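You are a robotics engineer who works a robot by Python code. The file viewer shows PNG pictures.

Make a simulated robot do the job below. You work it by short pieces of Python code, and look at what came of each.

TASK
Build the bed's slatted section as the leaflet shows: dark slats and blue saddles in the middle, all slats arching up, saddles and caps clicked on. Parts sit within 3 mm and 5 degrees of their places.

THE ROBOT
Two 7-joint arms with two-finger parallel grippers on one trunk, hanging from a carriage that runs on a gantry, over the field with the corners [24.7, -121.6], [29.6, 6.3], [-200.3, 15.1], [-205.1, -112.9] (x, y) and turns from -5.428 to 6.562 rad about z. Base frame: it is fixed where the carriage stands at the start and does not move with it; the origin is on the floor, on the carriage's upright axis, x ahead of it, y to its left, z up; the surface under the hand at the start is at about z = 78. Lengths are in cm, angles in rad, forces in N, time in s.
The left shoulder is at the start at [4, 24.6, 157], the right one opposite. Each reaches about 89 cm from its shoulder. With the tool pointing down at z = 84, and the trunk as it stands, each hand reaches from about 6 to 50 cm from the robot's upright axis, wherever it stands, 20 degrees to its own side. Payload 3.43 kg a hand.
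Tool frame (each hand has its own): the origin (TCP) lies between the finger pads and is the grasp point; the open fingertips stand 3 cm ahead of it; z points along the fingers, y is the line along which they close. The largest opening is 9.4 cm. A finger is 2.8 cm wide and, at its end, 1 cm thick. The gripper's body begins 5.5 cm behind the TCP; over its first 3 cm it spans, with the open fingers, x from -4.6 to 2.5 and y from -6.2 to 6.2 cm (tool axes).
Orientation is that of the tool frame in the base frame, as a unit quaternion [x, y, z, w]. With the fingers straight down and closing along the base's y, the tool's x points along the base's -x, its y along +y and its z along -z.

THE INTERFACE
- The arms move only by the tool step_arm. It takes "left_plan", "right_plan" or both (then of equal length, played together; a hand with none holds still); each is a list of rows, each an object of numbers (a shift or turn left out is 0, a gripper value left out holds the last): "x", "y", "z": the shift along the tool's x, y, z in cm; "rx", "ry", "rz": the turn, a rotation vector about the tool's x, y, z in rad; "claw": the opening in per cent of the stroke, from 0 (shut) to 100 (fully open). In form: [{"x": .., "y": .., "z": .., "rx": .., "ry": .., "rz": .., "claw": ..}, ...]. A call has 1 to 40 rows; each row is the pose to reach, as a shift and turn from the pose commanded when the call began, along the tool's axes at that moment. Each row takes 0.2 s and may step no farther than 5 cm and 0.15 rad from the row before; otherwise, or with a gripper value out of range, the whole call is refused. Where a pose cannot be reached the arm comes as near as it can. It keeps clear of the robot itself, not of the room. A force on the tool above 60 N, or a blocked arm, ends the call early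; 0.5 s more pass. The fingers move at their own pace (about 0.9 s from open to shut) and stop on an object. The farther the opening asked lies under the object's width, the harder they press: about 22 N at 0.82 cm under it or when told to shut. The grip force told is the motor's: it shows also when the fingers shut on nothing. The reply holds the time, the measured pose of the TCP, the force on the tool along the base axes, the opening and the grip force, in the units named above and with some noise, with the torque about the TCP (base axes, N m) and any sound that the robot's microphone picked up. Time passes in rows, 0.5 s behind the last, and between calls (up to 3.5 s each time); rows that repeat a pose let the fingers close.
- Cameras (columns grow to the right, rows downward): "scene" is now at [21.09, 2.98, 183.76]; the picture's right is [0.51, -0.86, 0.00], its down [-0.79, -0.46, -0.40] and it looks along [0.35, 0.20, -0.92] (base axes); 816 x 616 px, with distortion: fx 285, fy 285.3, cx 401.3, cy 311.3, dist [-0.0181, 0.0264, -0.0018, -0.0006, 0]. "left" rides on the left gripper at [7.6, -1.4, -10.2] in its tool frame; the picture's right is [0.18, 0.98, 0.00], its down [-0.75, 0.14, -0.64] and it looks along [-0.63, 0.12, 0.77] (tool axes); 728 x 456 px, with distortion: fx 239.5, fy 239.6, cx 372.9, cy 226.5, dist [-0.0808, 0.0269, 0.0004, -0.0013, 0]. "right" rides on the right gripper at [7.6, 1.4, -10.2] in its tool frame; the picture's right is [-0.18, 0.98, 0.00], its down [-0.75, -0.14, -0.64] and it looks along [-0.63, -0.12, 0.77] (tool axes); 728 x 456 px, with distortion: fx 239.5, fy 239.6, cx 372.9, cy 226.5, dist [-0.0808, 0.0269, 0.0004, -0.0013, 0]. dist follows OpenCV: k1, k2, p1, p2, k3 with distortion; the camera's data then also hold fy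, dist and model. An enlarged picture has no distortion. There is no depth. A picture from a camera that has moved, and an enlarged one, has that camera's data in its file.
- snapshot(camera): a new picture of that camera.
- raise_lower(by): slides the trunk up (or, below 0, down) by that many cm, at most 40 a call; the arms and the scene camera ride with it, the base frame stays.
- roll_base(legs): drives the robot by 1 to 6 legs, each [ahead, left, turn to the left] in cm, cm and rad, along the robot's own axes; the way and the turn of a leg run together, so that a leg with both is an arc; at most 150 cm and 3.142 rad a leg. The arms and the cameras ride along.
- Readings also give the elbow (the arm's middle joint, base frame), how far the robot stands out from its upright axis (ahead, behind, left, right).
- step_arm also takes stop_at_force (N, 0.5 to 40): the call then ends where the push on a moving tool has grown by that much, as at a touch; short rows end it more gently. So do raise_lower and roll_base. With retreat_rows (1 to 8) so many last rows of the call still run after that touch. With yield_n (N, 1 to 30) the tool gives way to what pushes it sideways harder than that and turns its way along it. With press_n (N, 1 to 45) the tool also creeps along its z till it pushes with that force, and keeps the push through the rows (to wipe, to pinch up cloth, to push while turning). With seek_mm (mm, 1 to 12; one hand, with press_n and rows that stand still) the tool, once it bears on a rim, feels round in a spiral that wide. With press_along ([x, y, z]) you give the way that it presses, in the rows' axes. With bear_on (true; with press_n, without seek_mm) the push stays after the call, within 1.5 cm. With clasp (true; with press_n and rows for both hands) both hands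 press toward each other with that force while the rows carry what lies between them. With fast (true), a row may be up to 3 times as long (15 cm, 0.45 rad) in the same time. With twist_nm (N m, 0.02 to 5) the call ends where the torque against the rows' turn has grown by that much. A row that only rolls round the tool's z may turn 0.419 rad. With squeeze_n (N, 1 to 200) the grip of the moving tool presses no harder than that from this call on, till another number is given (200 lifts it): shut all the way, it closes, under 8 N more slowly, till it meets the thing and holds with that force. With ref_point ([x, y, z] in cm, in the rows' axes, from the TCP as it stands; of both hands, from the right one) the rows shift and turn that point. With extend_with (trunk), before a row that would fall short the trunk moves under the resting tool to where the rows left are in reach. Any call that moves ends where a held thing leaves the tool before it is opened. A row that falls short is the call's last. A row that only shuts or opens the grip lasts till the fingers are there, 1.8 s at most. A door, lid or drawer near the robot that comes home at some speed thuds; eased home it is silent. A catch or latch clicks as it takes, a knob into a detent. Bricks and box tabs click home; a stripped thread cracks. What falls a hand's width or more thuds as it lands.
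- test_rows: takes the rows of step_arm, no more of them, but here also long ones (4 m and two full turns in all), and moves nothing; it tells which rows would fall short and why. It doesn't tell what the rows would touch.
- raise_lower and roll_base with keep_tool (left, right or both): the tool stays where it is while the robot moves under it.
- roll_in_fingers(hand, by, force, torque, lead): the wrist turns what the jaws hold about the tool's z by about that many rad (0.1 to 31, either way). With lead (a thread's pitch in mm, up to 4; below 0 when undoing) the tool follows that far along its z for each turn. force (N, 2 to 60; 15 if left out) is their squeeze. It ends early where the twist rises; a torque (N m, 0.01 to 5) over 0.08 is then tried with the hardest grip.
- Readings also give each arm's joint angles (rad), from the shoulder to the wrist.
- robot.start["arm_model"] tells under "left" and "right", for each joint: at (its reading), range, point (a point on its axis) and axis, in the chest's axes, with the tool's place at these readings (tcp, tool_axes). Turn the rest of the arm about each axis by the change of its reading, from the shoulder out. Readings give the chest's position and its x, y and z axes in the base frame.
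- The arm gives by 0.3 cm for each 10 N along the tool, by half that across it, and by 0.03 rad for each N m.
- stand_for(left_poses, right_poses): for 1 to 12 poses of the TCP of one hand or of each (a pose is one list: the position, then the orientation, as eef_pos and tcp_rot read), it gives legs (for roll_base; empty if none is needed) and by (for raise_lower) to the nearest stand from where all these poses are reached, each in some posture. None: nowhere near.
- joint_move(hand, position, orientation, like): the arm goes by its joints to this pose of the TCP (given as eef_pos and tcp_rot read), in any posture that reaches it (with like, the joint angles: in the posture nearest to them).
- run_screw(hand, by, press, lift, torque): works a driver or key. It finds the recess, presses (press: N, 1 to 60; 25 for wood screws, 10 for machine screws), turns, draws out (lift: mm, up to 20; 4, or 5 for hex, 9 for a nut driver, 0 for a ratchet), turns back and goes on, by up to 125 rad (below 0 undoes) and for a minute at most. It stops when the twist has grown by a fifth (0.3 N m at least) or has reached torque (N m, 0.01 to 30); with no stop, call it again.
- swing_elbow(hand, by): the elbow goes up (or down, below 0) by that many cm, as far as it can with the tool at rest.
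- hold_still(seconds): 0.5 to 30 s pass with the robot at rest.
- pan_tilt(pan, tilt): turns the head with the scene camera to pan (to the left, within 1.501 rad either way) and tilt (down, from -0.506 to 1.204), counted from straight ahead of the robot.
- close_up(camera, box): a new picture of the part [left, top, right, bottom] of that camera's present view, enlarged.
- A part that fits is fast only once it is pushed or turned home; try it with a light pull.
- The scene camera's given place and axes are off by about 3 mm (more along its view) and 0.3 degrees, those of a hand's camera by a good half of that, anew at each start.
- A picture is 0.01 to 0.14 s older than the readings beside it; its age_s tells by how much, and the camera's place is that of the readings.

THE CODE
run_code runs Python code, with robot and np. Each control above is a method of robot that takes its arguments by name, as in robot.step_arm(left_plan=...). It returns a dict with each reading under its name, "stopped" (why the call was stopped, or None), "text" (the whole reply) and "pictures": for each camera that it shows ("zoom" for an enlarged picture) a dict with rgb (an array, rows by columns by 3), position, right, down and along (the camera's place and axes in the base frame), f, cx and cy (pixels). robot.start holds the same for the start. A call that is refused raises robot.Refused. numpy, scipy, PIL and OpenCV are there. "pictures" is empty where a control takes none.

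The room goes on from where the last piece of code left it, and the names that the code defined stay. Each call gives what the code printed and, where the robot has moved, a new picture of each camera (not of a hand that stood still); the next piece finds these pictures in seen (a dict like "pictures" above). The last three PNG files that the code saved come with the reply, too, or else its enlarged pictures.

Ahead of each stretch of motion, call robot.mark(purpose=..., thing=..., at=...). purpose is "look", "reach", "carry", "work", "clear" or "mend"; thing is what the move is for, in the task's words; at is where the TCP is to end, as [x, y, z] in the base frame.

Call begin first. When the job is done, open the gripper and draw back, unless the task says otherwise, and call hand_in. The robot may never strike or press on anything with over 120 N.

Request:
begin()

```text
The code runs in /workdir/runs/start0.
clock: 0.0
left_eef_pos: [35.81, 46.9, 103.14]
left_tcp_rot: [-0.001, 1.0, 0.0, 0.0]
left_wrist_force: [0.4, -0.1, -0.1]
left_moment: [-0.02, 0.01, 0.02]
left_width: 9.41
left_gripper_force: 0.1
left_joint angles: [-0.01, -0.007, 0.604, 1.646, 0.019, -1.634, -0.623]
left_elbow: [6.21, 25.94, 122.95]
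right_eef_pos: [50.05, 6.2, 103.9]
right_tcp_rot: [0.0, 1.0, 0.0, 0.0]
right_wrist_force: [-0.5, -1.4, 0.0]
right_moment: [-0.01, -0.02, 0.0]
right_width: 9.39
right_gripper_force: 0.1
right_joint angles: [0.504, -0.246, -0.51, 0.908, -0.428, -1.45, 0.986]
right_elbow: [21.79, -14.89, 129.86]
trunk travel left (down, up): [-72.3, 5.8]
robot x, y, heading: [-0.29, 0.05, -0.007]
stands out: [55.4, 9.4, 53.1, 31.6]
chest position: [-0.06, -0.02, 156.96]
chest axes: [[1.0, 0.0, 0.0], [0.0, 1.0, 0.0], [0.0, 0.0, 1.0]]
head pan, tilt: [0.531, 1.157]
at 0 s; pictures: scene, right, left
```

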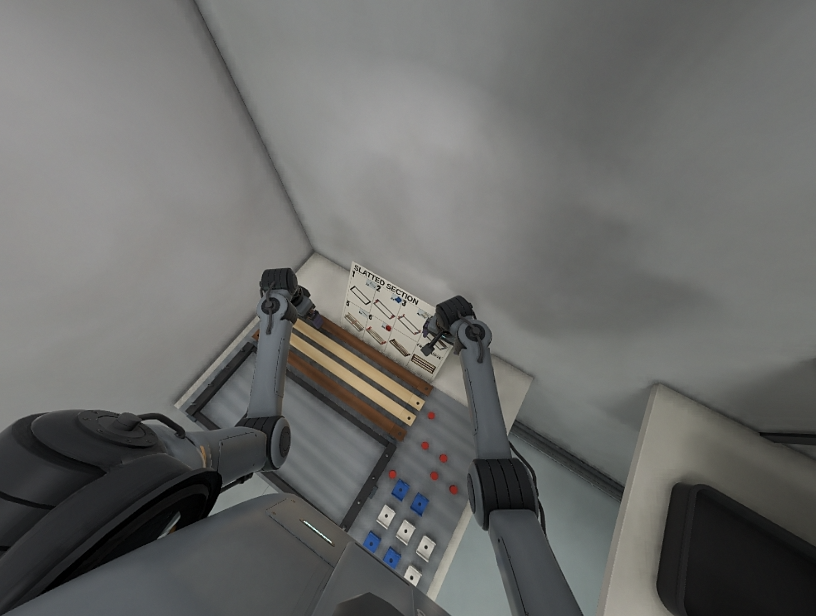

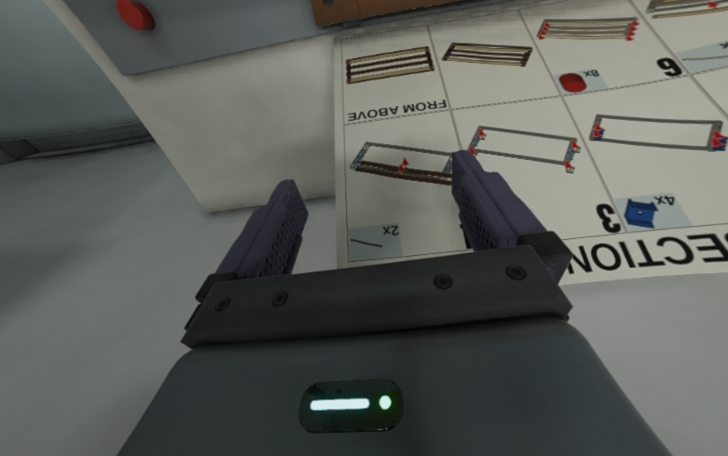

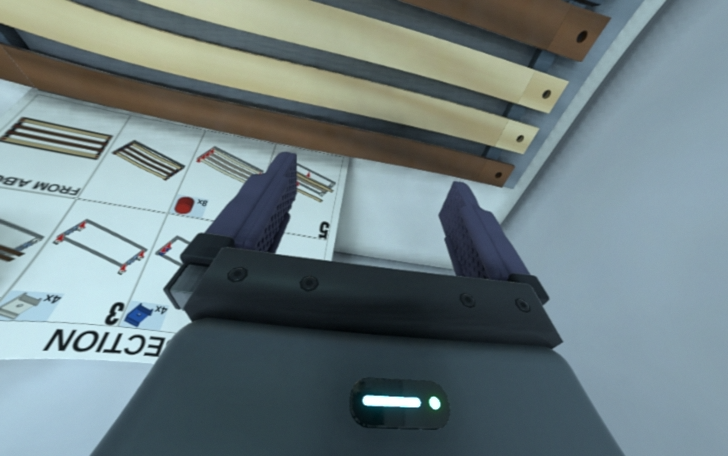

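```python
import json
from PIL import Image
print(robot.start.keys())
for k,v in robot.start.items():
    if k not in('pictures','text'): print(k, v)
for c,p in robot.start['pictures'].items():
    print(c,{k:v for k,v in p.items() if k!='rgb'})
def save(p,name):
    Image.fromarray(np.asarray(p['rgb']).astype('uint8')).save(name)
r=robot.close_up(camera='scene',box=[330,250,470,390])
print(r['text'])
print({k:v for k,v in r['pictures']['zoom'].items() if k!='rgb'}, r['pictures']['zoom']['rgb'].shape)
save(r['pictures']['zoom'],'a.png')
r=robot.close_up(camera='scene',box=[330,390,490,600]);save(r['pictures']['zoom'],'b.png')
r=robot.close_up(camera='scene',box=[170,290,440,550]);save(r['pictures']['zoom'],'c.png')
```

```text
dict_keys(['stopped', 'text', 'clock', 'left_eef_pos', 'left_tcp_rot', 'left_wrist_force', 'left_moment', 'left_width', 'left_gripper_force', 'left_joint angles', 'left_elbow', 'right_eef_pos', 'right_tcp_rot', 'right_wrist_force', 'right_moment', 'right_width', 'right_gripper_force', 'right_joint angles', 'right_elbow', 'trunk travel left (down, up)', 'robot x, y, heading', 'stands out', 'chest position', 'chest axes', 'head pan, tilt', 'pictures', 'arm_model'])
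stopped None
clock 0.0
left_eef_pos [35.81, 46.9, 103.14]
left_tcp_rot [-0.001, 1.0, 0.0, 0.0]
left_wrist_force [0.4, -0.1, -0.1]
left_moment [-0.02, 0.01, 0.02]
left_width 9.41
left_gripper_force 0.1
left_joint angles [-0.01, -0.007, 0.604, 1.646, 0.019, -1.634, -0.623]
left_elbow [6.21, 25.94, 122.95]
right_eef_pos [50.05, 6.2, 103.9]
right_tcp_rot [0.0, 1.0, 0.0, 0.0]
right_wrist_force [-0.5, -1.4, 0.0]
right_moment [-0.01, -0.02, 0.0]
right_width 9.39
right_gripper_force 0.1
right_joint angles [0.504, -0.246, -0.51, 0.908, -0.428, -1.45, 0.986]
right_elbow [21.79, -14.89, 129.86]
trunk travel left (down, up) [-72.3, 5.8]
robot x, y, heading [-0.29, 0.05, -0.007]
stands out [55.4, 9.4, 53.1, 31.6]
chest position [-0.06, -0.02, 156.96]
chest axes [[1.0, 0.0, 0.0], [0.0, 1.0, 0.0], [0.0, 0.0, 1.0]]
head pan, tilt [0.531, 1.157]
arm_model {'left': {'at': [-0.01134, -0.00646, 0.60423, 1.64619, 0.01833, -1.63328, -0.62256], 'range': [[-1.15192, 2.96706], [-0.40143, 2.56563], [-2.56563, 2.56563], [0.03491, 2.51327], [-1.46608, 1.46608], [-2.00713, 2.00713], [-3.00197, 3.00197]], 'point': [[4.0, 17.32, 0.0], [4.0, 24.62, 0.0], [3.88, 24.55, -10.16], [6.19, 26.18, -33.92], [29.59, 42.34, -35.27], [35.93, 46.89, -34.78], [35.93, 46.89, -40.28]], 'axis': [[0.0, -1.0, 0.0], [0.9999, 0.0, -0.0113], [0.0113, 0.0064, 0.9999], [0.5682, -0.8229, -0.0012], [-0.0506, -0.0364, 0.9981], [0.5832, -0.8124, 0.0], [0.0001, 0.0, 1.0]], 'slides': [False, False, False, False, False, False, False], 'tcp': [35.93, 46.89, -53.78], 'tool_axes': [[-1.0, -0.0001, 0.0001], [-0.0001, 1.0, 0.0], [-0.0001, 0.0, -1.0]]}, 'right': {'at': [0.50457, -0.24627, -0.50999, 0.90705, -0.4283, -1.45107, 0.98576], 'range': [[-1.15192, 2.96706], [-0.40143, 2.56563], [-2.56563, 2.56563], [0.03491, 2.51327], [-1.46608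, 1.46608], [-2.00713, 2.00713], [-3.00197, 3.00197]], 'point': [[4.0, -17.32, 0.0], [4.0, -24.62, 0.0], [8.76, -22.14, -8.63], [22.09, -14.88, -27.12], [45.81, -0.38, -33.3], [50.1, 6.09, -34.23], [50.1, 6.08, -39.73]], 'axis': [[0.0, -1.0, 0.0], [-0.8754, 0.0, -0.4834], [0.4688, 0.2438, -0.849], [0.5302, -0.8464, 0.0497], [-0.066, -0.0997, -0.9928], [0.8334, -0.5526, 0.0001], [0.0, -0.0002, -1.0]], 'slides': [False, False, False, False, False, False, False], 'tcp': [50.1, 6.08, -53.23], 'tool_axes': [[-1.0, 0.0005, 0.0], [0.0005, 1.0, -0.0002], [0.0, -0.0002, -1.0]]}}
scene {'position': array([ 21.09,   2.98, 183.76]), 'right': array([ 0.5054, -0.8629,  0.    ]), 'down': array([-0.7904, -0.4629, -0.4012]), 'along': array([ 0.3462,  0.2028, -0.916 ]), 'f': 285.0, 'cx': 401.3, 'cy': 311.3, 'fy': 285.3, 'dist': array([-0.0181,  0.0264, -0.0018, -0.0006,  0.    ]), 'model': 'radial', 'age_s': 0.047}
right {'position': array([ 42.56,   7.46, 114.01]), 'right': array([ 1.849e-01,  9.827e-01, -6.000e-04]), 'down': array([ 0.7534, -0.1413,  0.6422]), 'along': array([ 0.6311, -0.1192, -0.7666]), 'f': 239.5, 'cx': 372.9, 'cy': 226.5, 'fy': 239.6, 'dist': array([-0.0808,  0.0269,  0.0004, -0.0013,  0.    ]), 'model': 'radial', 'age_s': 0.031}
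left {'position': array([ 28.22,  45.5 , 113.59]), 'right': array([-1.843e-01,  9.829e-01, -3.000e-04]), 'down': array([0.7531, 0.1414, 0.6425]), 'along': array([ 0.6315,  0.1182, -0.7663]), 'f': 239.5, 'cx': 372.9, 'cy': 226.5, 'fy': 239.6, 'dist': array([-0.0808,  0.0269,  0.0004, -0.0013,  0.    ]), 'model': 'radial', 'age_s': 0.053}
4.36 times; it has an f, cx and cy of its own
{'position': array([ 21.09,   2.98, 183.76]), 'right': array([ 0.5054, -0.8629,  0.    ]), 'down': array([-0.7904, -0.4629, -0.4012]), 'along': array([ 0.3462,  0.2028, -0.916 ]), 'f': 1243.4, 'cx': 413.5, 'cy': 267.3, 'age_s': 0.047} (612, 816, 3)
at 0 s; pictures: a.png, b.png, c.png
```

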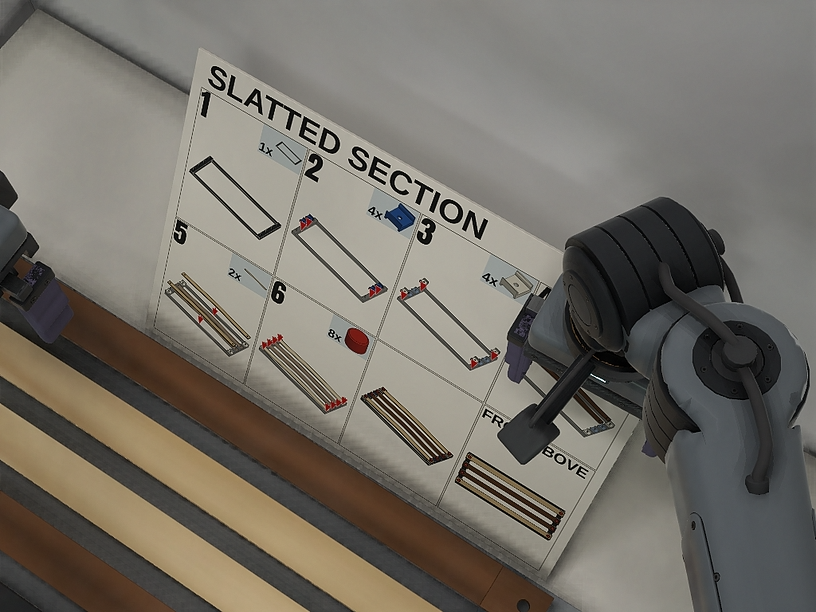

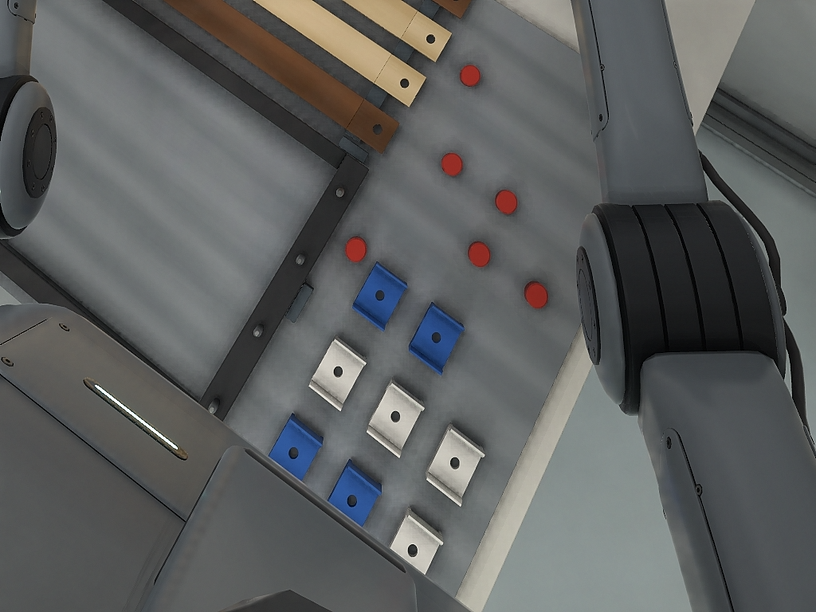

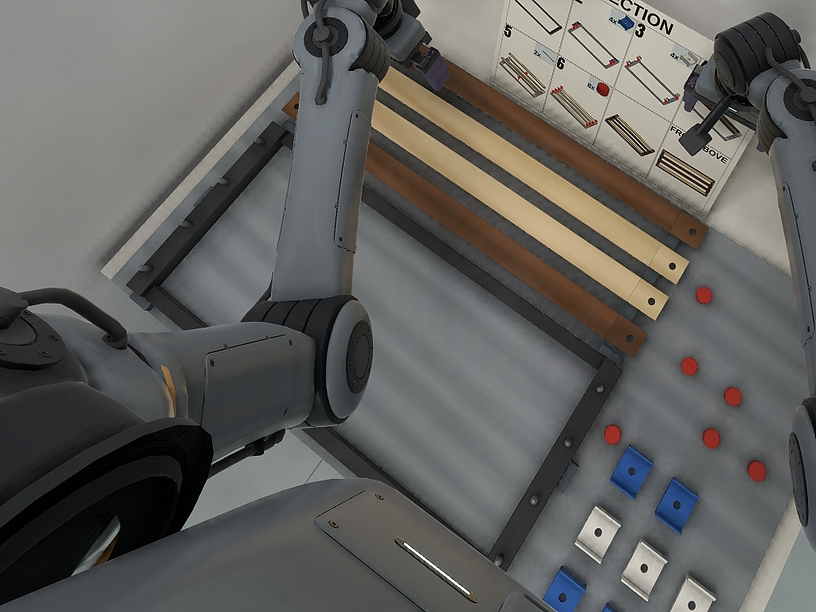

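```python
r=robot.close_up(camera='scene',box=[340,265,415,340]);save(r['pictures']['zoom'],'a.png')
r=robot.close_up(camera='right',box=[330,0,728,270]);Image.fromarray(r['pictures']['zoom']['rgb'].astype('uint8')).rotate(180).save('b.png')
r=robot.close_up(camera='left',box=[0,90,350,370]);Image.fromarray(r['pictures']['zoom']['rgb'].astype('uint8')).rotate(180).save('c.png')
```

```text
at 0 s; pictures: a.png, b.png, c.png
```

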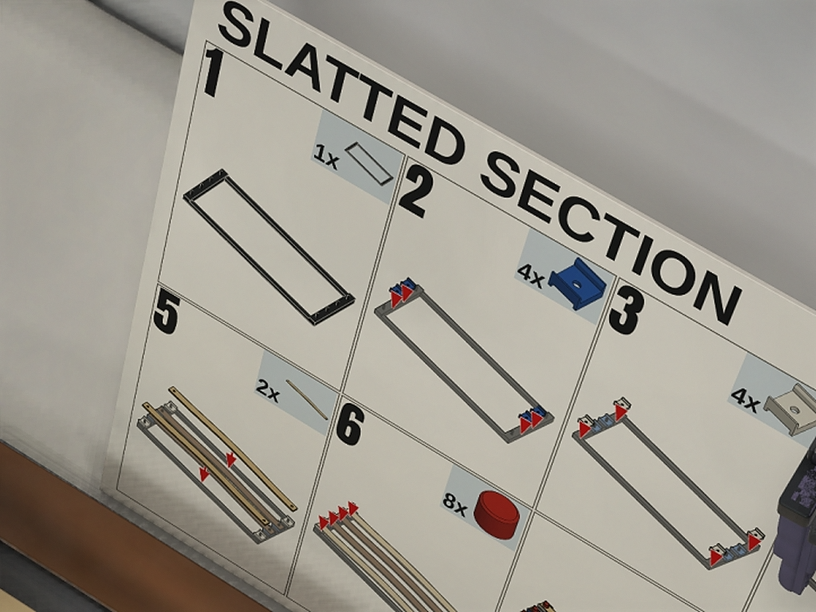

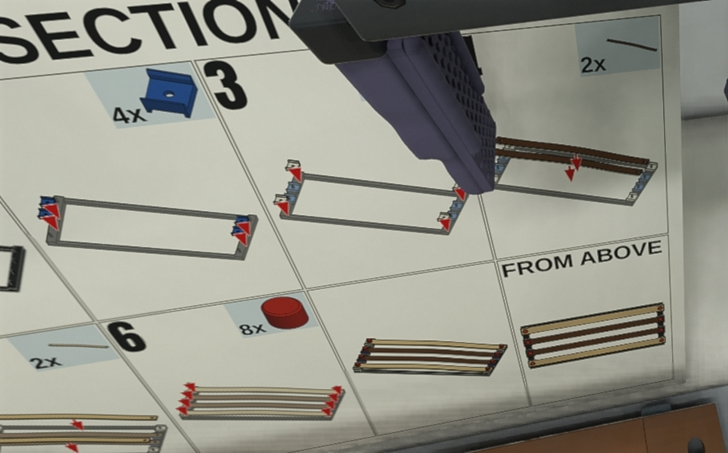

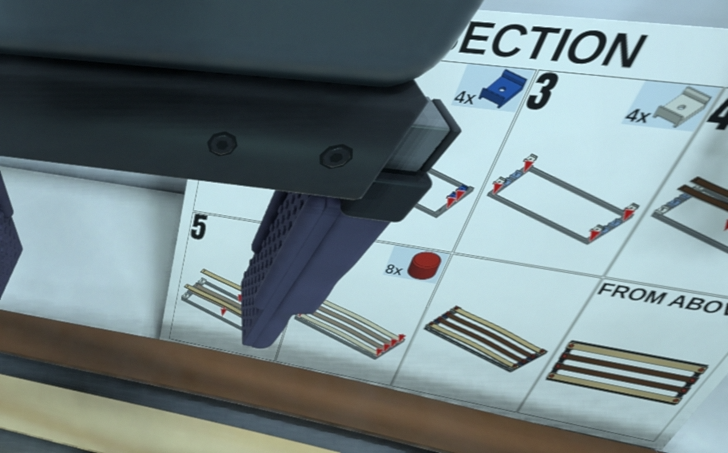

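```python
r=robot.close_up(camera='scene',box=[365,470,445,560]);save(r['pictures']['zoom'],'a.png')
r=robot.close_up(camera='scene',box=[335,425,415,535]);save(r['pictures']['zoom'],'b.png')
r=robot.close_up(camera='scene',box=[170,310,290,430]);save(r['pictures']['zoom'],'c.png')
```

```text
at 0 s; pictures: a.png, b.png, c.png
```

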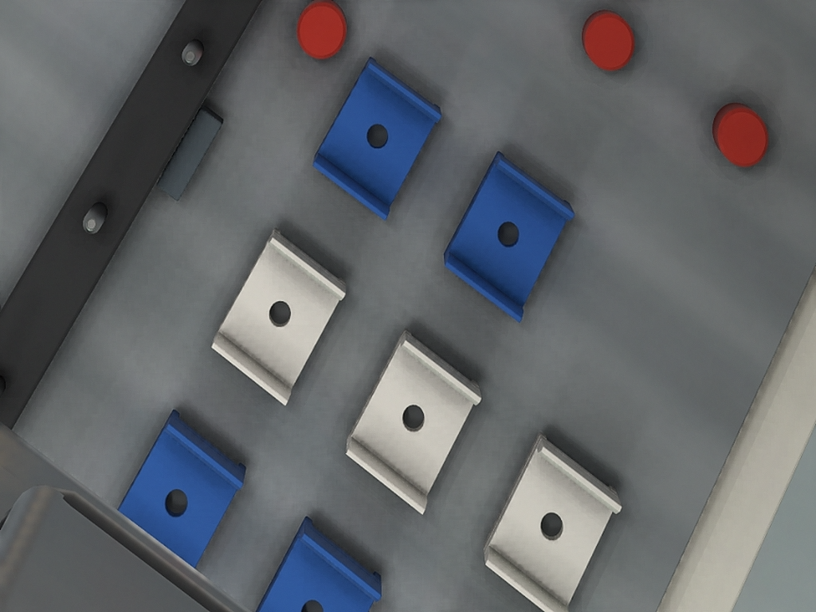

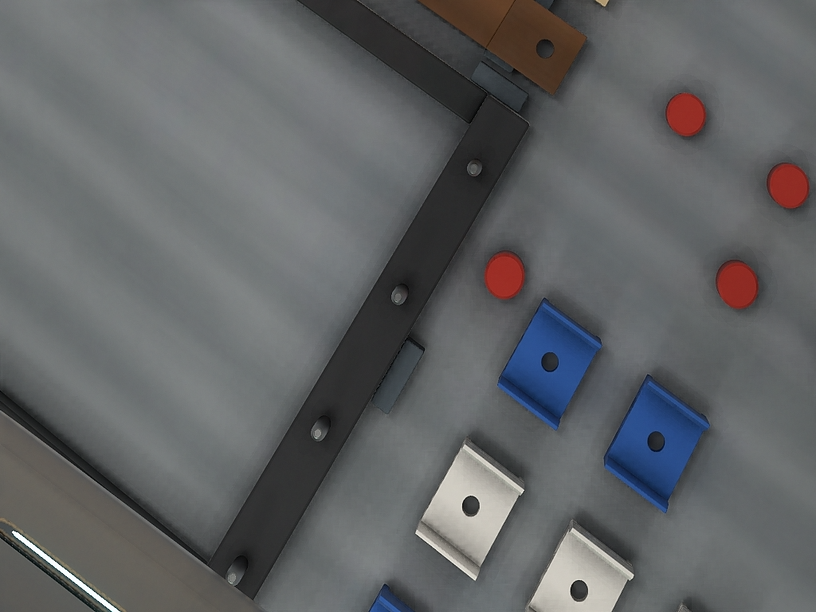

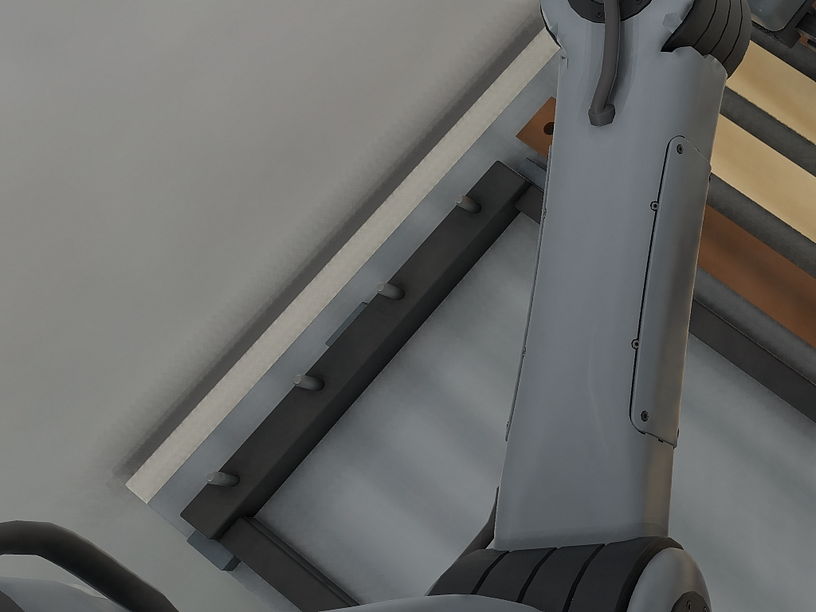

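```python
r=robot.close_up(camera='left',box=[440,0,660,200]);save(r['pictures']['zoom'],'a.png')
r=robot.close_up(camera='right',box=[560,100,728,240]);Image.fromarray(r['pictures']['zoom']['rgb'].astype('uint8')).rotate(180).save('b.png')
r=robot.close_up(camera='scene',box=[375,370,455,450]);save(r['pictures']['zoom'],'c.png')
```

```text
at 0 s; pictures: a.png, b.png, c.png
```

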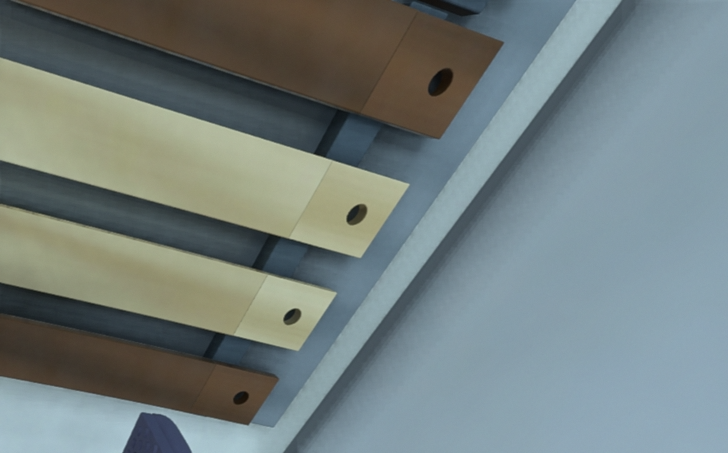

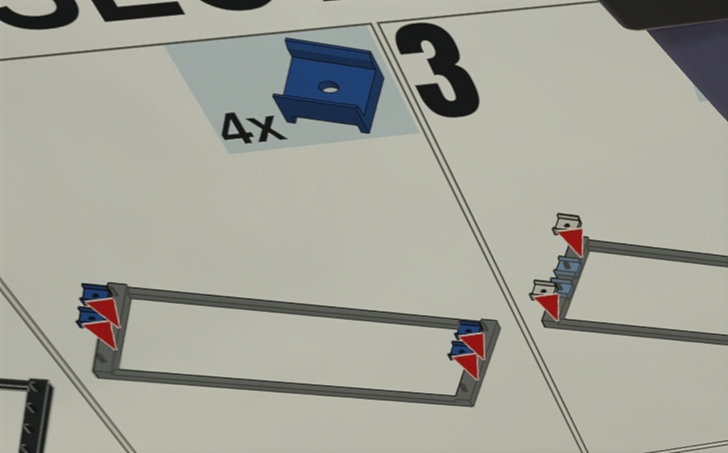

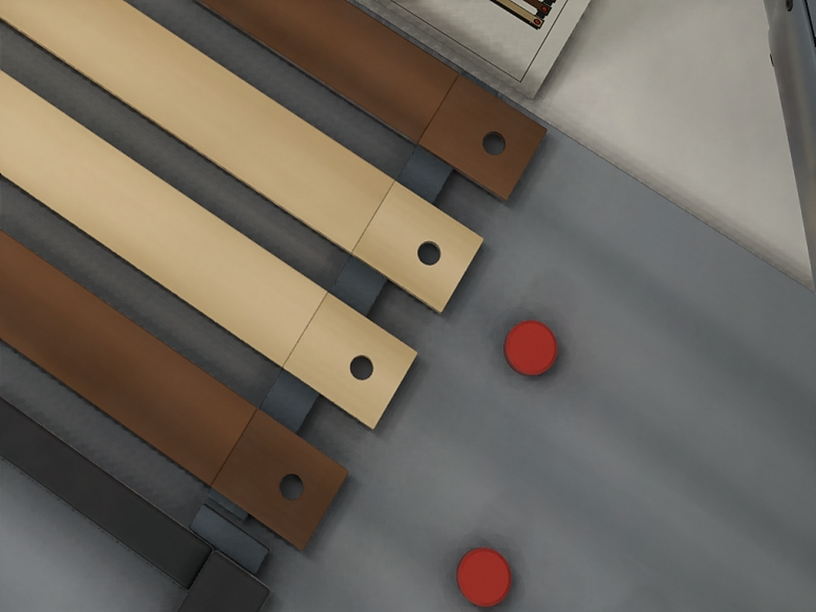

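```python
import cv2
from scipy.spatial.transform import Rotation as R
def cam_R(p): return np.stack([p['right'],p['down'],p['along']],1).astype(float)
def Kof(p): return np.array([[p['f'],0,p['cx']],[0,p.get('fy',p['f']),p['cy']],[0,0,1.]])
def Dof(p): return np.array(p['dist'],float) if 'dist' in p and p['dist'] is not None else np.zeros(5)
def ray(p,uv):
    n=cv2.undistortPointsIter(np.array([[uv]],float),Kof(p),Dof(p),None,None,(3,100,1e-9))[0,0]
    d=cam_R(p)@np.array([n[0],n[1],1.]); return d/np.linalg.norm(d)
def onz(p,uv,z):
    d=ray(p,uv);o=np.array(p['position'],float); return o+d*(z-o[2])/d[2]
def proj(p,X):
    X=np.atleast_2d(np.array(X,float)); Xc=(X-p['position'])@cam_R(p)
    x=Xc[:,0]/Xc[:,2];y=Xc[:,1]/Xc[:,2];k1,k2,p1,p2,k3=Dof(p)
    r2=x*x+y*y;s=1+k1*r2+k2*r2**2+k3*r2**3
    xd=x*s+2*p1*x*y+p2*(r2+2*x*x);yd=y*s+p1*(r2+2*y*y)+2*p2*x*y
    K=Kof(p);uv=np.stack([K[0,0]*xd+K[0,2],K[1,1]*yd+K[1,2]],1);uv[Xc[:,2]<=0]=-1e4
    return uv
def tri(obs):
    A=np.zeros((3,3));b=np.zeros(3)
    for p,uv in obs:
        d=ray(p,uv);M=np.eye(3)-np.outer(d,d);A+=M;b+=M@np.array(p['position'])
    X=np.linalg.solve(A,b)
    res=[np.linalg.norm(np.cross(X-p['position'],ray(p,uv))) for p,uv in obs]
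    return X,np.round(res,3)
def ortho(p,x0,x1,y0,y1,z,s=10,grid=5,name=None):
    # picture: up=+x, left=+y
    xs=x1-(np.arange(int((x1-x0)*s))+.5)/s; ys=y1-(np.arange(int((y1-y0)*s))+.5)/s
    X,Y=np.meshgrid(xs,ys,indexing='ij')
    uv=proj(p,np.stack([X.ravel(),Y.ravel(),np.full(X.size,z)],1)).astype('float32')
    im=cv2.remap(np.asarray(p['rgb']).astype('uint8'),uv[:,0].reshape(X.shape),uv[:,1].reshape(X.shape),cv2.INTER_CUBIC)
    if grid:
        im=im.copy()
        for gx in np.arange(np.ceil(x0/grid)*grid,x1,grid):
            r_=int((x1-gx)*s);cv2.line(im,(0,r_),(8,r_),(0,255,0),1);cv2.putText(im,'%g'%gx,(9,r_+4),0,.4,(0,255,0),1)
        for gy in np.arange(np.ceil(y0/grid)*grid,y1,grid):
            c=int((y1-gy)*s);cv2.line(im,(c,0),(c,8),(0,255,0),1);cv2.putText(im,'%g'%gy,(c-8,20),0,.4,(0,255,0),1)
    if name: Image.fromarray(im).save(name)
    return im
def zoom(cam,box,name=None):
    p=robot.close_up(camera=cam,box=[int(b) for b in box])['pictures']['zoom']
    if name: save(p,name)
    return p
def zoomat(cam,X,half,name=None,p=None):
    if p is None: p=robot.snapshot(camera=cam)['pictures'][cam]
    u,v=proj(p,X)[0]; H,W=p['rgb'].shape[:2]
    hw=half; hh=half*H/W
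    l=min(max(u-hw,0),W-2*hw);t=min(max(v-hh,0),H-2*hh)
    return zoom(cam,[round(l),round(t),round(l+2*hw),round(t+2*hh)],name)
S0=robot.start['pictures']
z1=zoom('scene',[160,250,520,610])
ortho(z1,-20,65,-35,80,78,s=9,name='a.png')
r=robot.close_up(camera='right',box=[610,185,690,240]);Image.fromarray(r['pictures']['zoom']['rgb'].astype('uint8')).rotate(180).save('b.png')
r=robot.close_up(camera='left',box=[0,280,80,330]);Image.fromarray(r['pictures']['zoom']['rgb'].astype('uint8')).rotate(180).save('c.png')
```

```text
at 0 s; pictures: a.png, b.png, c.png
```

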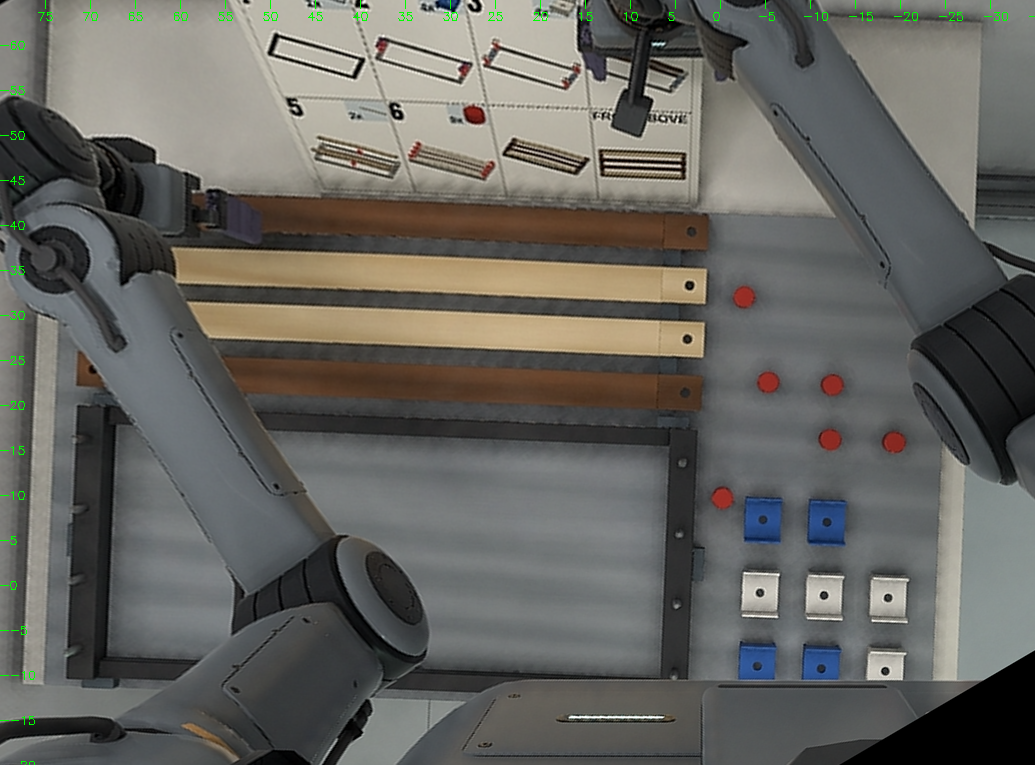

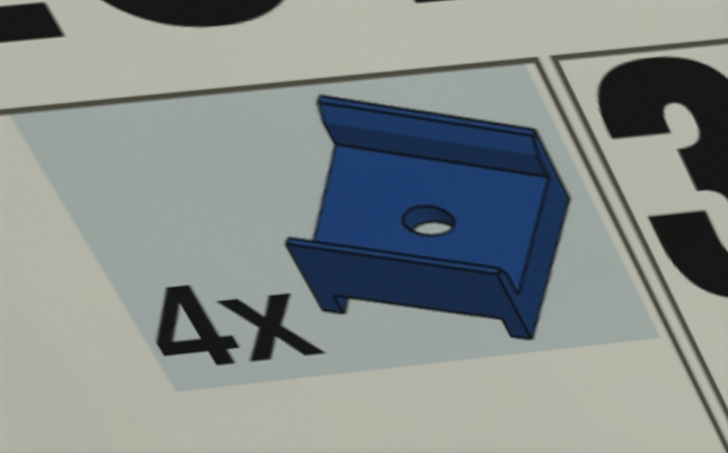

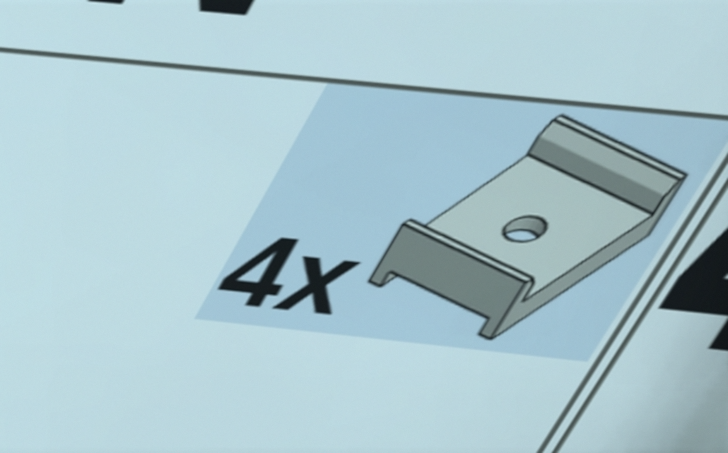

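```python
zl=zoom('left',[0,0,728,456])
zs=zoom('scene',[240,300,440,450],'c.png')
print(zl['f'],zl['cx'],zl['cy'],zl['along'],S0['left']['along'])
a=ortho(S0['left'],15,50,0,85,80,s=12)
b=ortho(zs,15,50,0,85,80,s=12)
Image.fromarray(np.vstack([a,b])).save('a.png')
save(zl,'b.png')
```

```text
225.3 368.9 225.3 [ 0.6315  0.1182 -0.7663] [ 0.6315  0.1182 -0.7663]
at 0 s; pictures: c.png, a.png, b.png
```

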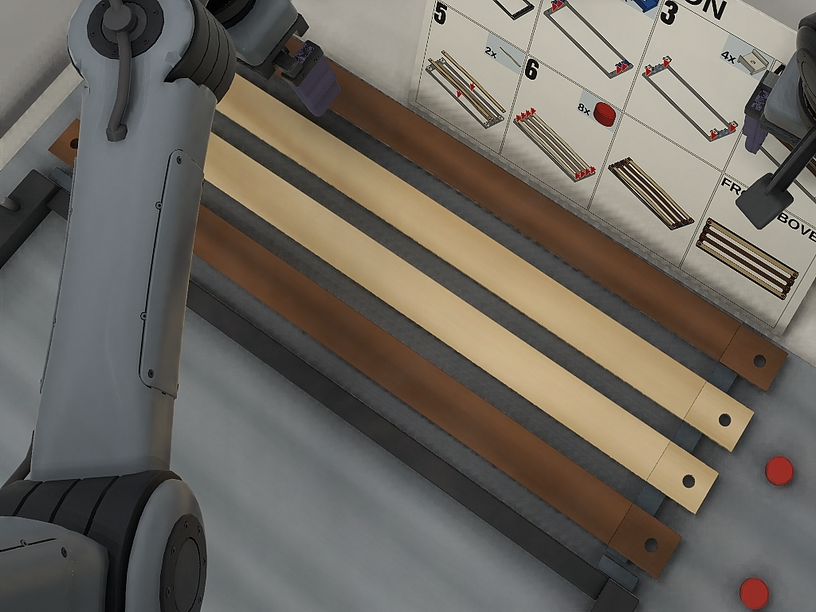

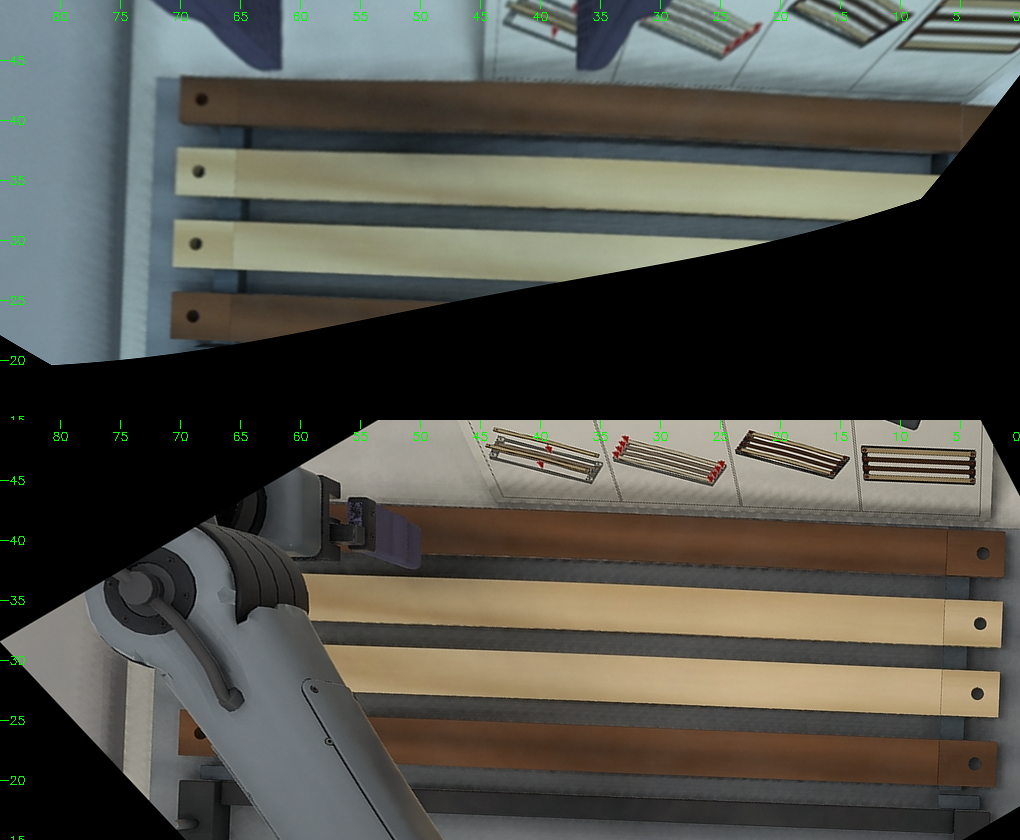

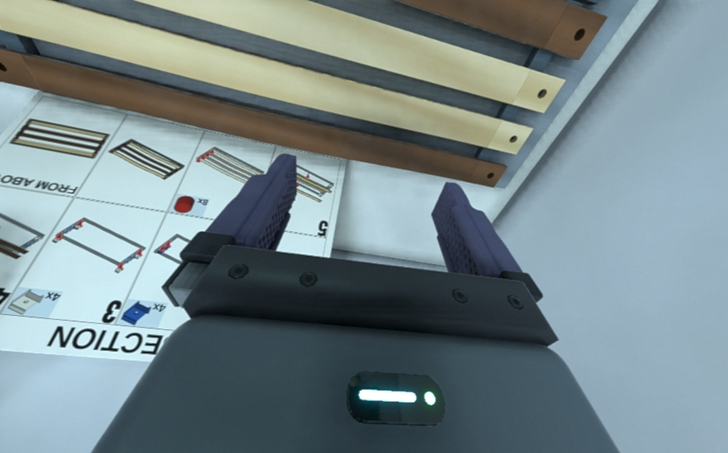

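```python
from scipy.optimize import least_squares
AM=robot.start['arm_model']
def fk(hand,q,full=False):
    m=AM[hand];Rm=np.eye(3);t=np.zeros(3);pts=[]
    for i in range(7):
        p=np.array(m['point'][i]);a=np.array(m['axis'][i]);a=a/np.linalg.norm(a)
        pts.append(Rm@p+t)
        Ri=R.from_rotvec(a*(q[i]-m['at'][i])).as_matrix()
        t=Rm@(p-Ri@p)+t;Rm=Rm@Ri
    P=Rm@np.array(m['tcp'])+t;T=Rm@np.array(m['tool_axes']).T
    return (P,T,np.array(pts)) if full else (P,T)
def Rz(a): return R.from_rotvec([0,0,a]).as_matrix()
DOWN=np.diag([-1.,1,-1])
def down(yaw): return Rz(yaw)@DOWN
def ik(hand,P,T,stand,q0=None):
    # stand=(x,y,heading,chestz)
    Rb=Rz(stand[2]);Pc=Rb.T@(np.array(P,float)-[stand[0],stand[1],stand[3]]);Tc=Rb.T@T
    rg=np.array(AM[hand]['range']);mid=rg.mean(1);half=(rg[:,1]-rg[:,0])/2
    if q0 is None:q0=np.array(AM[hand]['at'])
    def f(q):
        p,t=fk(hand,q)
        return np.r_[p-Pc,30*R.from_matrix(t@Tc.T).as_rotvec(),0.3*((q-mid)/half)**3]
    s=least_squares(f,np.clip(q0,rg[:,0]+.01,rg[:,1]-.01),bounds=(rg[:,0],rg[:,1]),max_nfev=60)
    q=s.x;err=np.linalg.norm(s.fun[:6]);marg=np.min(np.minimum(q-rg[:,0],rg[:,1]-q))
    el=Rb@fk(hand,q,True)[2][3]+[stand[0],stand[1],stand[3]]
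    return q,err,marg,el
# leaflet corners: scene zoom (box 330,250,470,390) and hand cameras
za=zoom('scene',[330,250,470,390])
print('leaflet bottom right',tri([(za,(546,578)),(S0['right'],(335,33))]))
print('leaflet bottom left on table',onz(za,(147,335),78), onz(S0['left'],(351,157),78))
print('panel corner 3 top-left',tri([(za,(421,217)),(S0['right'],(623,231))]))
print('panel 4 lower right',tri([(za,(594,471)),(S0['right'],(345,124))]))
print('table corner',onz(S0['scene'],(315,252),78),onz(S0['scene'],(533,376),78),onz(S0['right'],(207,212),78),onz(S0['scene'],(174,404),78))
for st in [(-25,7,0,132),(-28,7,0.4,130),(-22,7,0.4,135),(-30,7,0.6,128)]:
    print(st)
    for h,P,yaw in [('left',(-9,-5,81),0),('left',(7,-12,81),0),('left',(-1,-12,81),0),('left',(22,-5,81),0),('left',(32,-2,81),0),('left',(-8,68,83),0),('left',(16,68,83),0),('left',(40.5,36,84),np.pi/2),('left',(40.5,36,84),-np.pi/2),('left',(-9,36,84),np.pi/2),('right',(-9,-19,81),0),('right',(-10,4,83),0),('right',(13,4,83),0),('right',(22,-12,81),0)]:
        q,e,m,el=ik(h,P,down(yaw),st);print('  ',h,P,round(yaw,2),'err %.2f marg %.2f'%(e,m),np.round(q,2),np.round(el))
```

```text
leaflet bottom right (array([41.7510315 ,  2.82228588, 79.17762622]), array([0.383, 0.383]))
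leaflet bottom left on table [43.06212755 43.86370823 78.        ] [44.19974224 44.99471157 78.        ]
panel corner 3 top-left (array([ 55.64596366,  22.51748284, 102.35046035]), array([0.071, 0.071]))
panel 4 lower right (array([49.51449006,  3.13311346, 87.87479017]), array([0.09, 0.09]))
table corner [66.47428936 74.16460361 78.        ] [ 63.12191816 -28.87493412  78.        ] [ 62.72067287 -28.85762072  78.        ] [-10.63050168  77.65741624  78.        ]
(-25, 7, 0, 132)
   left (-9, -5, 81) 0 err 0.00 marg 0.30 [ 0.01  0.03 -1.29  1.73  0.12 -1.71  1.18] [-20.  30.  98.]
   left (7, -12, 81) 0 err 0.01 marg 0.08 [ 0.22 -0.32 -0.95  1.22 -0.1  -1.61  1.09] [-12.  19. 102.]
   left (-1, -12, 81) 0 err 0.00 marg 0.17 [ 0.11 -0.24 -1.14  1.4   0.06 -1.66  1.09] [-16.  21. 100.]
   left (22, -5, 81) 0 err 0.00 marg 0.09 [ 0.6  -0.32 -0.61  0.8  -0.81 -1.42  1.47] [ -1.  19. 107.]
   left (32, -2, 81) 0 err 0.56 marg 0.00 [ 0.86 -0.4  -0.43  0.33 -0.27 -1.24  0.84] [  4.  17. 114.]
   left (-8, 68, 83) 0 err 0.00 marg 0.23 [-0.07  0.02  1.1   1.77  0.37 -1.77 -1.46] [-22.  35.  98.]
   left (16, 68, 83) 0 err 0.00 marg 0.35 [ 0.3   0.28  0.64  1.25  0.45 -1.66 -1.14] [ -9.  43. 102.]
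   left (40.5, 36, 84) 1.57 err 0.00 marg 0.48 [ 0.79  0.08  0.04  0.65 -0.24 -1.44  1.72] [  5.  35. 111.]
   left (40.5, 36, 84) -1.57 err 0.00 marg 0.49 [ 0.87  0.14 -0.03  0.52 -0.58 -1.36 -1.09] [  7.  36. 113.]
   left (-9, 36, 84) 1.57 err 0.01 marg 0.15 [-0.78  0.12 -0.12  2.37  0.92 -1.58  0.82] [-43.  35. 106.]
   right (-9, -19, 81) 0 err 0.01 marg 0.24 [ 0.26  1.14 -1.24  2.27 -1.04 -0.91  2.34] [-16. -47. 116.]
   right (-10, 4, 83) 0 err 0.00 marg 0.30 [-0.13  0.43 -1.18  2.16  0.24 -1.71  0.98] [-24. -29. 100.]
   right (13, 4, 83) 0 err 0.00 marg 0.24 [ 0.08  0.03 -0.71  1.71  0.41 -1.77  0.3 ] [-16. -17.  98.]
   right (22, -12, 81) 0 err 0.00 marg 0.31 [ 0.15  0.02 -0.26  1.55  0.48 -1.7  -0.22] [-13. -18.  99.]
(-28, 7, 0.4, 130)
   left (-9, -5, 81) 0 err 0.00 marg 0.26 [ 0.03 -0.14 -1.38  1.6   0.04 -1.74  0.94] [-29.  25.  97.]
   left (7, -12, 81) 0 err 5.17 marg 0.00 [ 0.19 -0.4  -1.18  1.19 -0.13 -1.54  0.95] [-21.  19. 101.]
   left (-1, -12, 81) 0 err 1.29 marg 0.00 [ 0.11 -0.4  -1.3   1.23 -0.02 -1.63  0.94] [-24.  18. 100.]
   left (22, -5, 81) 0 err 8.78 marg 0.00 [ 0.51 -0.4  -0.93  0.93 -0.63 -1.3   1.22] [-13.  23. 105.]
   left (32, -2, 81) 0 err 12.71 marg 0.00 [ 0.73 -0.4  -0.9   0.71 -0.72 -1.09  1.27] [ -8.  25. 109.]
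   left (-8, 68, 83) 0 err 0.00 marg 0.21 [ 0.13  0.14  0.45  1.6   0.3  -1.79 -1.16] [-30.  40.  97.]
   left (16, 68, 83) 0 err 0.00 marg 0.51 [ 0.85  0.26  0.09  0.54 -0.58 -1.39 -0.08] [-13.  50. 111.]
   left (40.5, 36, 84) 1.57 err 7.80 marg 0.10 [ 1.1  -0.3  -0.15  0.18 -0.   -1.17  1.51] [ -2.  33. 118.]
   left (40.5, 36, 84) -1.57 err 7.80 marg 0.10 [ 1.1  -0.3  -0.15  0.18 -0.   -1.17 -1.63] [ -2.  33. 118.]
   left (-9, 36, 84) 1.57 err 0.00 marg 0.18 [-0.31  0.31 -0.44  2.2   0.55 -1.83  1.16] [-44.  37.  98.]
   right (-9, -19, 81) 0 err 0.01 marg 0.06 [-1.09  0.46  0.29  2.39 -1.08 -1.03  1.69] [-32. -39. 114.]
   right (-10, 4, 83) 0 err 0.01 marg 0.20 [-0.23  0.59 -1.09  2.32  0.44 -1.7   1.14] [-13. -32. 101.]
   right (13, 4, 83) 0 err 0.00 marg 0.17 [-0.12  0.17 -0.36  1.98  0.45 -1.84  0.35] [-14. -19.  96.]
   right (22, -12, 81) 0 err 0.00 marg 0.22 [-0.08  0.1   0.15  1.82  0.53 -1.78 -0.26] [-13. -17.  96.]
(-22, 7, 0.4, 135)
   left (-9, -5, 81) 0 err 0.00 marg 0.36 [ 0.   -0.05 -1.47  1.58 -0.08 -1.62  1.15] [-26.  27. 101.]
   left (7, -12, 81) 0 err 2.49 marg 0.00 [ 0.15 -0.4  -1.26  1.09 -0.16 -1.47  1.04] [-17.  19. 105.]
   left (-1, -12, 81) 0 err 0.01 marg 0.04 [ 0.07 -0.36 -1.39  1.17 -0.08 -1.53  1.08] [-20.  19. 104.]
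   left (22, -5, 81) 0 err 5.76 marg 0.00 [ 0.41 -0.4  -0.99  0.91 -0.47 -1.32  1.11] [ -9.  22. 108.]
   left (32, -2, 81) 0 err 9.77 marg 0.00 [ 0.6  -0.4  -0.93  0.73 -0.59 -1.14  1.16] [ -5.  24. 111.]
   left (-8, 68, 83) 0 err 0.00 marg 0.33 [ 0.05  0.08  0.56  1.58  0.41 -1.68 -1.37] [-26.  37. 102.]
   left (16, 68, 83) 0 err 0.00 marg 0.66 [ 0.65  0.3   0.15  0.71 -0.74 -1.35  0.02] [-12.  50. 111.]
   left (40.5, 36, 84) 1.57 err 4.70 marg 0.12 [ 1.01 -0.28 -0.17  0.18 -0.   -1.14  1.5 ] [  3.  33. 120.]
   left (40.5, 36, 84) -1.57 err 4.70 marg 0.12 [ 1.01 -0.28 -0.17  0.18 -0.   -1.14 -1.64] [  3.  33. 120.]
   left (-9, 36, 84) 1.57 err 0.00 marg 0.34 [-0.51  0.27 -0.4   2.18  0.74 -1.62  0.91] [-43.  33. 105.]
   right (-9, -19, 81) 0 err 0.00 marg 0.25 [-0.25  1.31 -1.41  2.27  0.16 -0.95  1.8 ] [  2. -44. 123.]
   right (-10, 4, 83) 0 err 0.00 marg 0.33 [-0.12  0.62 -1.38  2.18  0.45 -1.55  1.36] [ -5. -31. 106.]
   right (13, 4, 83) 0 err 0.00 marg 0.33 [-0.25  0.19 -0.47  1.97  0.56 -1.67  0.35] [-12. -21. 102.]
   right (22, -12, 81) 0 err 0.00 marg 0.37 [-0.22  0.01  0.13  1.84  0.68 -1.63 -0.41] [-13. -17. 101.]
(-30, 7, 0.6, 128)
   left (-9, -5, 81) 0 err 0.00 marg 0.17 [ 0.04 -0.23 -1.43  1.54  0.02 -1.77  0.82] [-33.  22.  96.]
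   left (7, -12, 81) 0 err 8.71 marg 0.00 [ 0.15 -0.4  -1.31  1.26 -0.09 -1.53  0.82] [-27.  19.  98.]
   left (-1, -12, 81) 0 err 4.13 marg 0.00 [ 0.08 -0.4  -1.4   1.29 -0.01 -1.63  0.82] [-29.  18.  98.]
   left (22, -5, 81) 0 err 14.00 marg 0.00 [ 0.42 -0.4  -1.09  1.07 -0.49 -1.3   1.04] [-21.  24. 101.]
   left (32, -2, 81) 0 err 18.66 marg 0.00 [ 0.71 -0.4  -1.12  0.86 -0.76 -0.98  1.35] [-15.  28. 106.]
   left (-8, 68, 83) 0 err 0.00 marg 0.21 [ 0.34  0.12  0.15  1.43  0.3  -1.79 -1.08] [-32.  41.  97.]
   left (16, 68, 83) 0 err 2.50 marg 0.15 [ 1.11 -0.   -0.    0.18 -0.   -1.25 -0.6 ] [-14.  47. 116.]
   left (40.5, 36, 84) 1.57 err 13.21 marg 0.00 [ 1.06 -0.4  -0.32  0.27 -0.26 -1.15  1.73] [ -9.  34. 116.]
   left (40.5, 36, 84) -1.57 err 13.21 marg 0.00 [ 1.06 -0.4  -0.32  0.27 -0.26 -1.15 -1.41] [ -9.  34. 116.]
   left (-9, 36, 84) 1.57 err 0.00 marg 0.09 [-0.08  0.2  -0.57  2.08  0.37 -1.92  1.2 ] [-44.  34.  94.]
   right (-9, -19, 81) 0 err 0.01 marg 0.00 [-1.15 -0.01  0.62  2.43 -1.25 -0.98  1.5 ] [-37. -29. 112.]
   right (-10, 4, 83) 0 err 0.01 marg 0.08 [-0.34  0.69 -0.98  2.43  0.49 -1.69  1.24] [ -8. -31. 101.]
   right (13, 4, 83) 0 err 0.00 marg 0.12 [-0.24  0.19 -0.14  2.11  0.49 -1.89  0.31] [-13. -19.  95.]
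   right (22, -12, 81) 0 err 0.00 marg 0.16 [-0.16  0.08  0.41  1.93  0.54 -1.84 -0.32] [-13. -16.  94.]
at 0 s; pictures: 019_zoom.png
```

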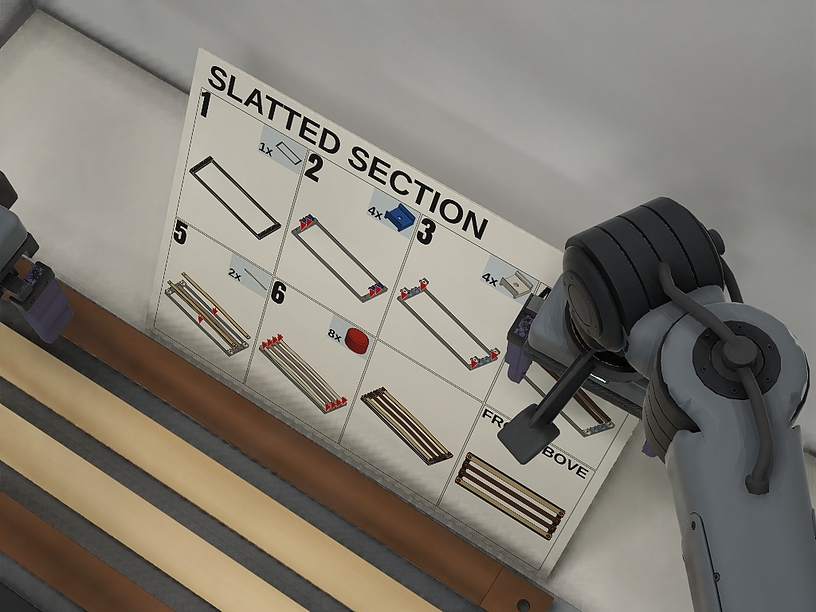

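```python
TG=[('left',(-9,-4,81),0),('left',(7,-5,81),0),('left',(-1,-12,81),0),('left',(-1,-12,90),0),('left',(-8,68,83),0),('left',(-8,68,92),0),('left',(16,68,83),0),('left',(22,-5,81),0),('left',(16,-12,81),0),('left',(40.5,36,84),-np.pi/2),('left',(-9,36,84),-np.pi/2),('right',(-9,-19,81),0),('right',(-9,-19,90),0),('right',(-10,4,83),0),('right',(-10,4,92),0),('right',(32,-2,81),0)]
import time;t0=time.time()
for st in [(-25,8,0,135),(-25,8,-0.15,135),(-28,8,-0.15,133),(-28,8,-0.3,133),(-24,8,-0.15,138),(-30,8,-0.2,130)]:
    o=[ik(h,P,down(yaw),st) for h,P,yaw in TG]
    print(st,' '.join('%.2f'%(x[2]) if x[1]<.1 else 'E%.1f'%x[1] for x in o))
print(time.time()-t0)
```

```text
(-25, 8, 0, 135) 0.38 0.22 0.14 0.14 0.31 0.07 0.44 0.06 E1.3 0.42 0.23 0.33 0.05 0.39 0.13 0.39
(-25, 8, -0.15, 135) 0.38 0.30 0.21 0.17 0.32 0.07 0.40 0.20 0.09 0.62 E0.2 0.37 0.10 0.37 0.11 0.21
(-28, 8, -0.15, 133) 0.32 0.27 0.19 0.13 0.26 0.02 0.37 0.18 0.07 0.51 0.17 0.36 0.10 0.30 0.03 0.13
(-28, 8, -0.3, 133) 0.32 0.34 0.27 0.10 0.26 0.02 0.35 0.27 0.18 0.57 0.02 0.38 0.12 0.28 0.02 E2.5
(-24, 8, -0.15, 138) 0.46 0.31 0.21 0.22 0.36 0.15 0.50 0.21 0.08 0.58 0.26 0.42 0.17 0.45 0.20 0.19
(-30, 8, -0.2, 130) 0.24 0.27 0.20 0.05 0.18 E1.5 0.29 0.19 0.09 0.52 0.09 0.30 0.04 0.20 E1.5 E0.9
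15.54654312133789
at 0 s; pictures: none, as the robot has not moved
```

```python
# keep start views for stereo
V0={'sad':zoom('scene',[355,465,455,600]),'rail':zoom('scene',[335,425,415,535]),'lrail':zoom('scene',[170,310,290,430]),'ends':zoom('scene',[375,370,455,450]),'caps':zoom('scene',[380,405,470,505]),'all':z1,'slats':zs}
robot.mark(purpose='reach',thing='blue saddles',at=[28,11,104])
r=robot.roll_base(legs=[[-22.4,6.5,-0.12]])
print(r['text'])
S1=robot.snapshot(camera='scene')['pictures']['scene']
print({k:v for k,v in S1.items() if k!='rgb'})
```

```text
clock: 3.1
left_eef_pos: [19.29, 50.23, 103.33]
left_tcp_rot: [0.06, 0.998, 0.001, 0.0]
left_wrist_force: [0.3, 0.3, 0.6]
left_moment: [-0.02, 0.01, -0.02]
left_width: 9.41
left_gripper_force: 0.1
left_joint angles: [-0.01, -0.007, 0.604, 1.646, 0.019, -1.632, -0.623]
left_elbow: [-12.82, 32.9, 123.19]
right_eef_pos: [28.34, 7.96, 103.69]
right_tcp_rot: [0.061, 0.998, 0.0, 0.0]
right_wrist_force: [0.3, -0.3, 0.4]
right_moment: [0.02, 0.01, 0.03]
right_width: 9.39
right_gripper_force: 0.1
right_joint angles: [0.62, -0.22, -0.569, 0.778, -0.815, -1.344, 1.388]
right_elbow: [0.7, -10.53, 131.92]
trunk travel left (down, up): [-72.3, 5.8]
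robot x, y, heading: [-22.35, 8.04, -0.124]
stands out: [54.7, 9.4, 53.1, 31.5]
chest position: [-22.05, 7.84, 157.1]
chest axes: [[0.9926, -0.1214, -0.0002], [0.1214, 0.9926, 0.0], [0.0002, 0.0, 1.0]]
head pan, tilt: [0.531, 1.157]
{'position': array([ -0.79,   8.34, 183.77]), 'right': array([ 3.969e-01, -9.179e-01, -1.000e-04]), 'down': array([-0.8408, -0.3636, -0.4011]), 'along': array([ 0.3681,  0.1593, -0.916 ]), 'f': 285.0, 'cx': 401.3, 'cy': 311.3, 'fy': 285.3, 'dist': array([-0.0181,  0.0264, -0.0018, -0.0006,  0.    ]), 'model': 'radial', 'age_s': 0.038}
at 3 s; pictures: scene, right, left, 022_zoom.png, 023_zoom.png, 024_zoom.png
```

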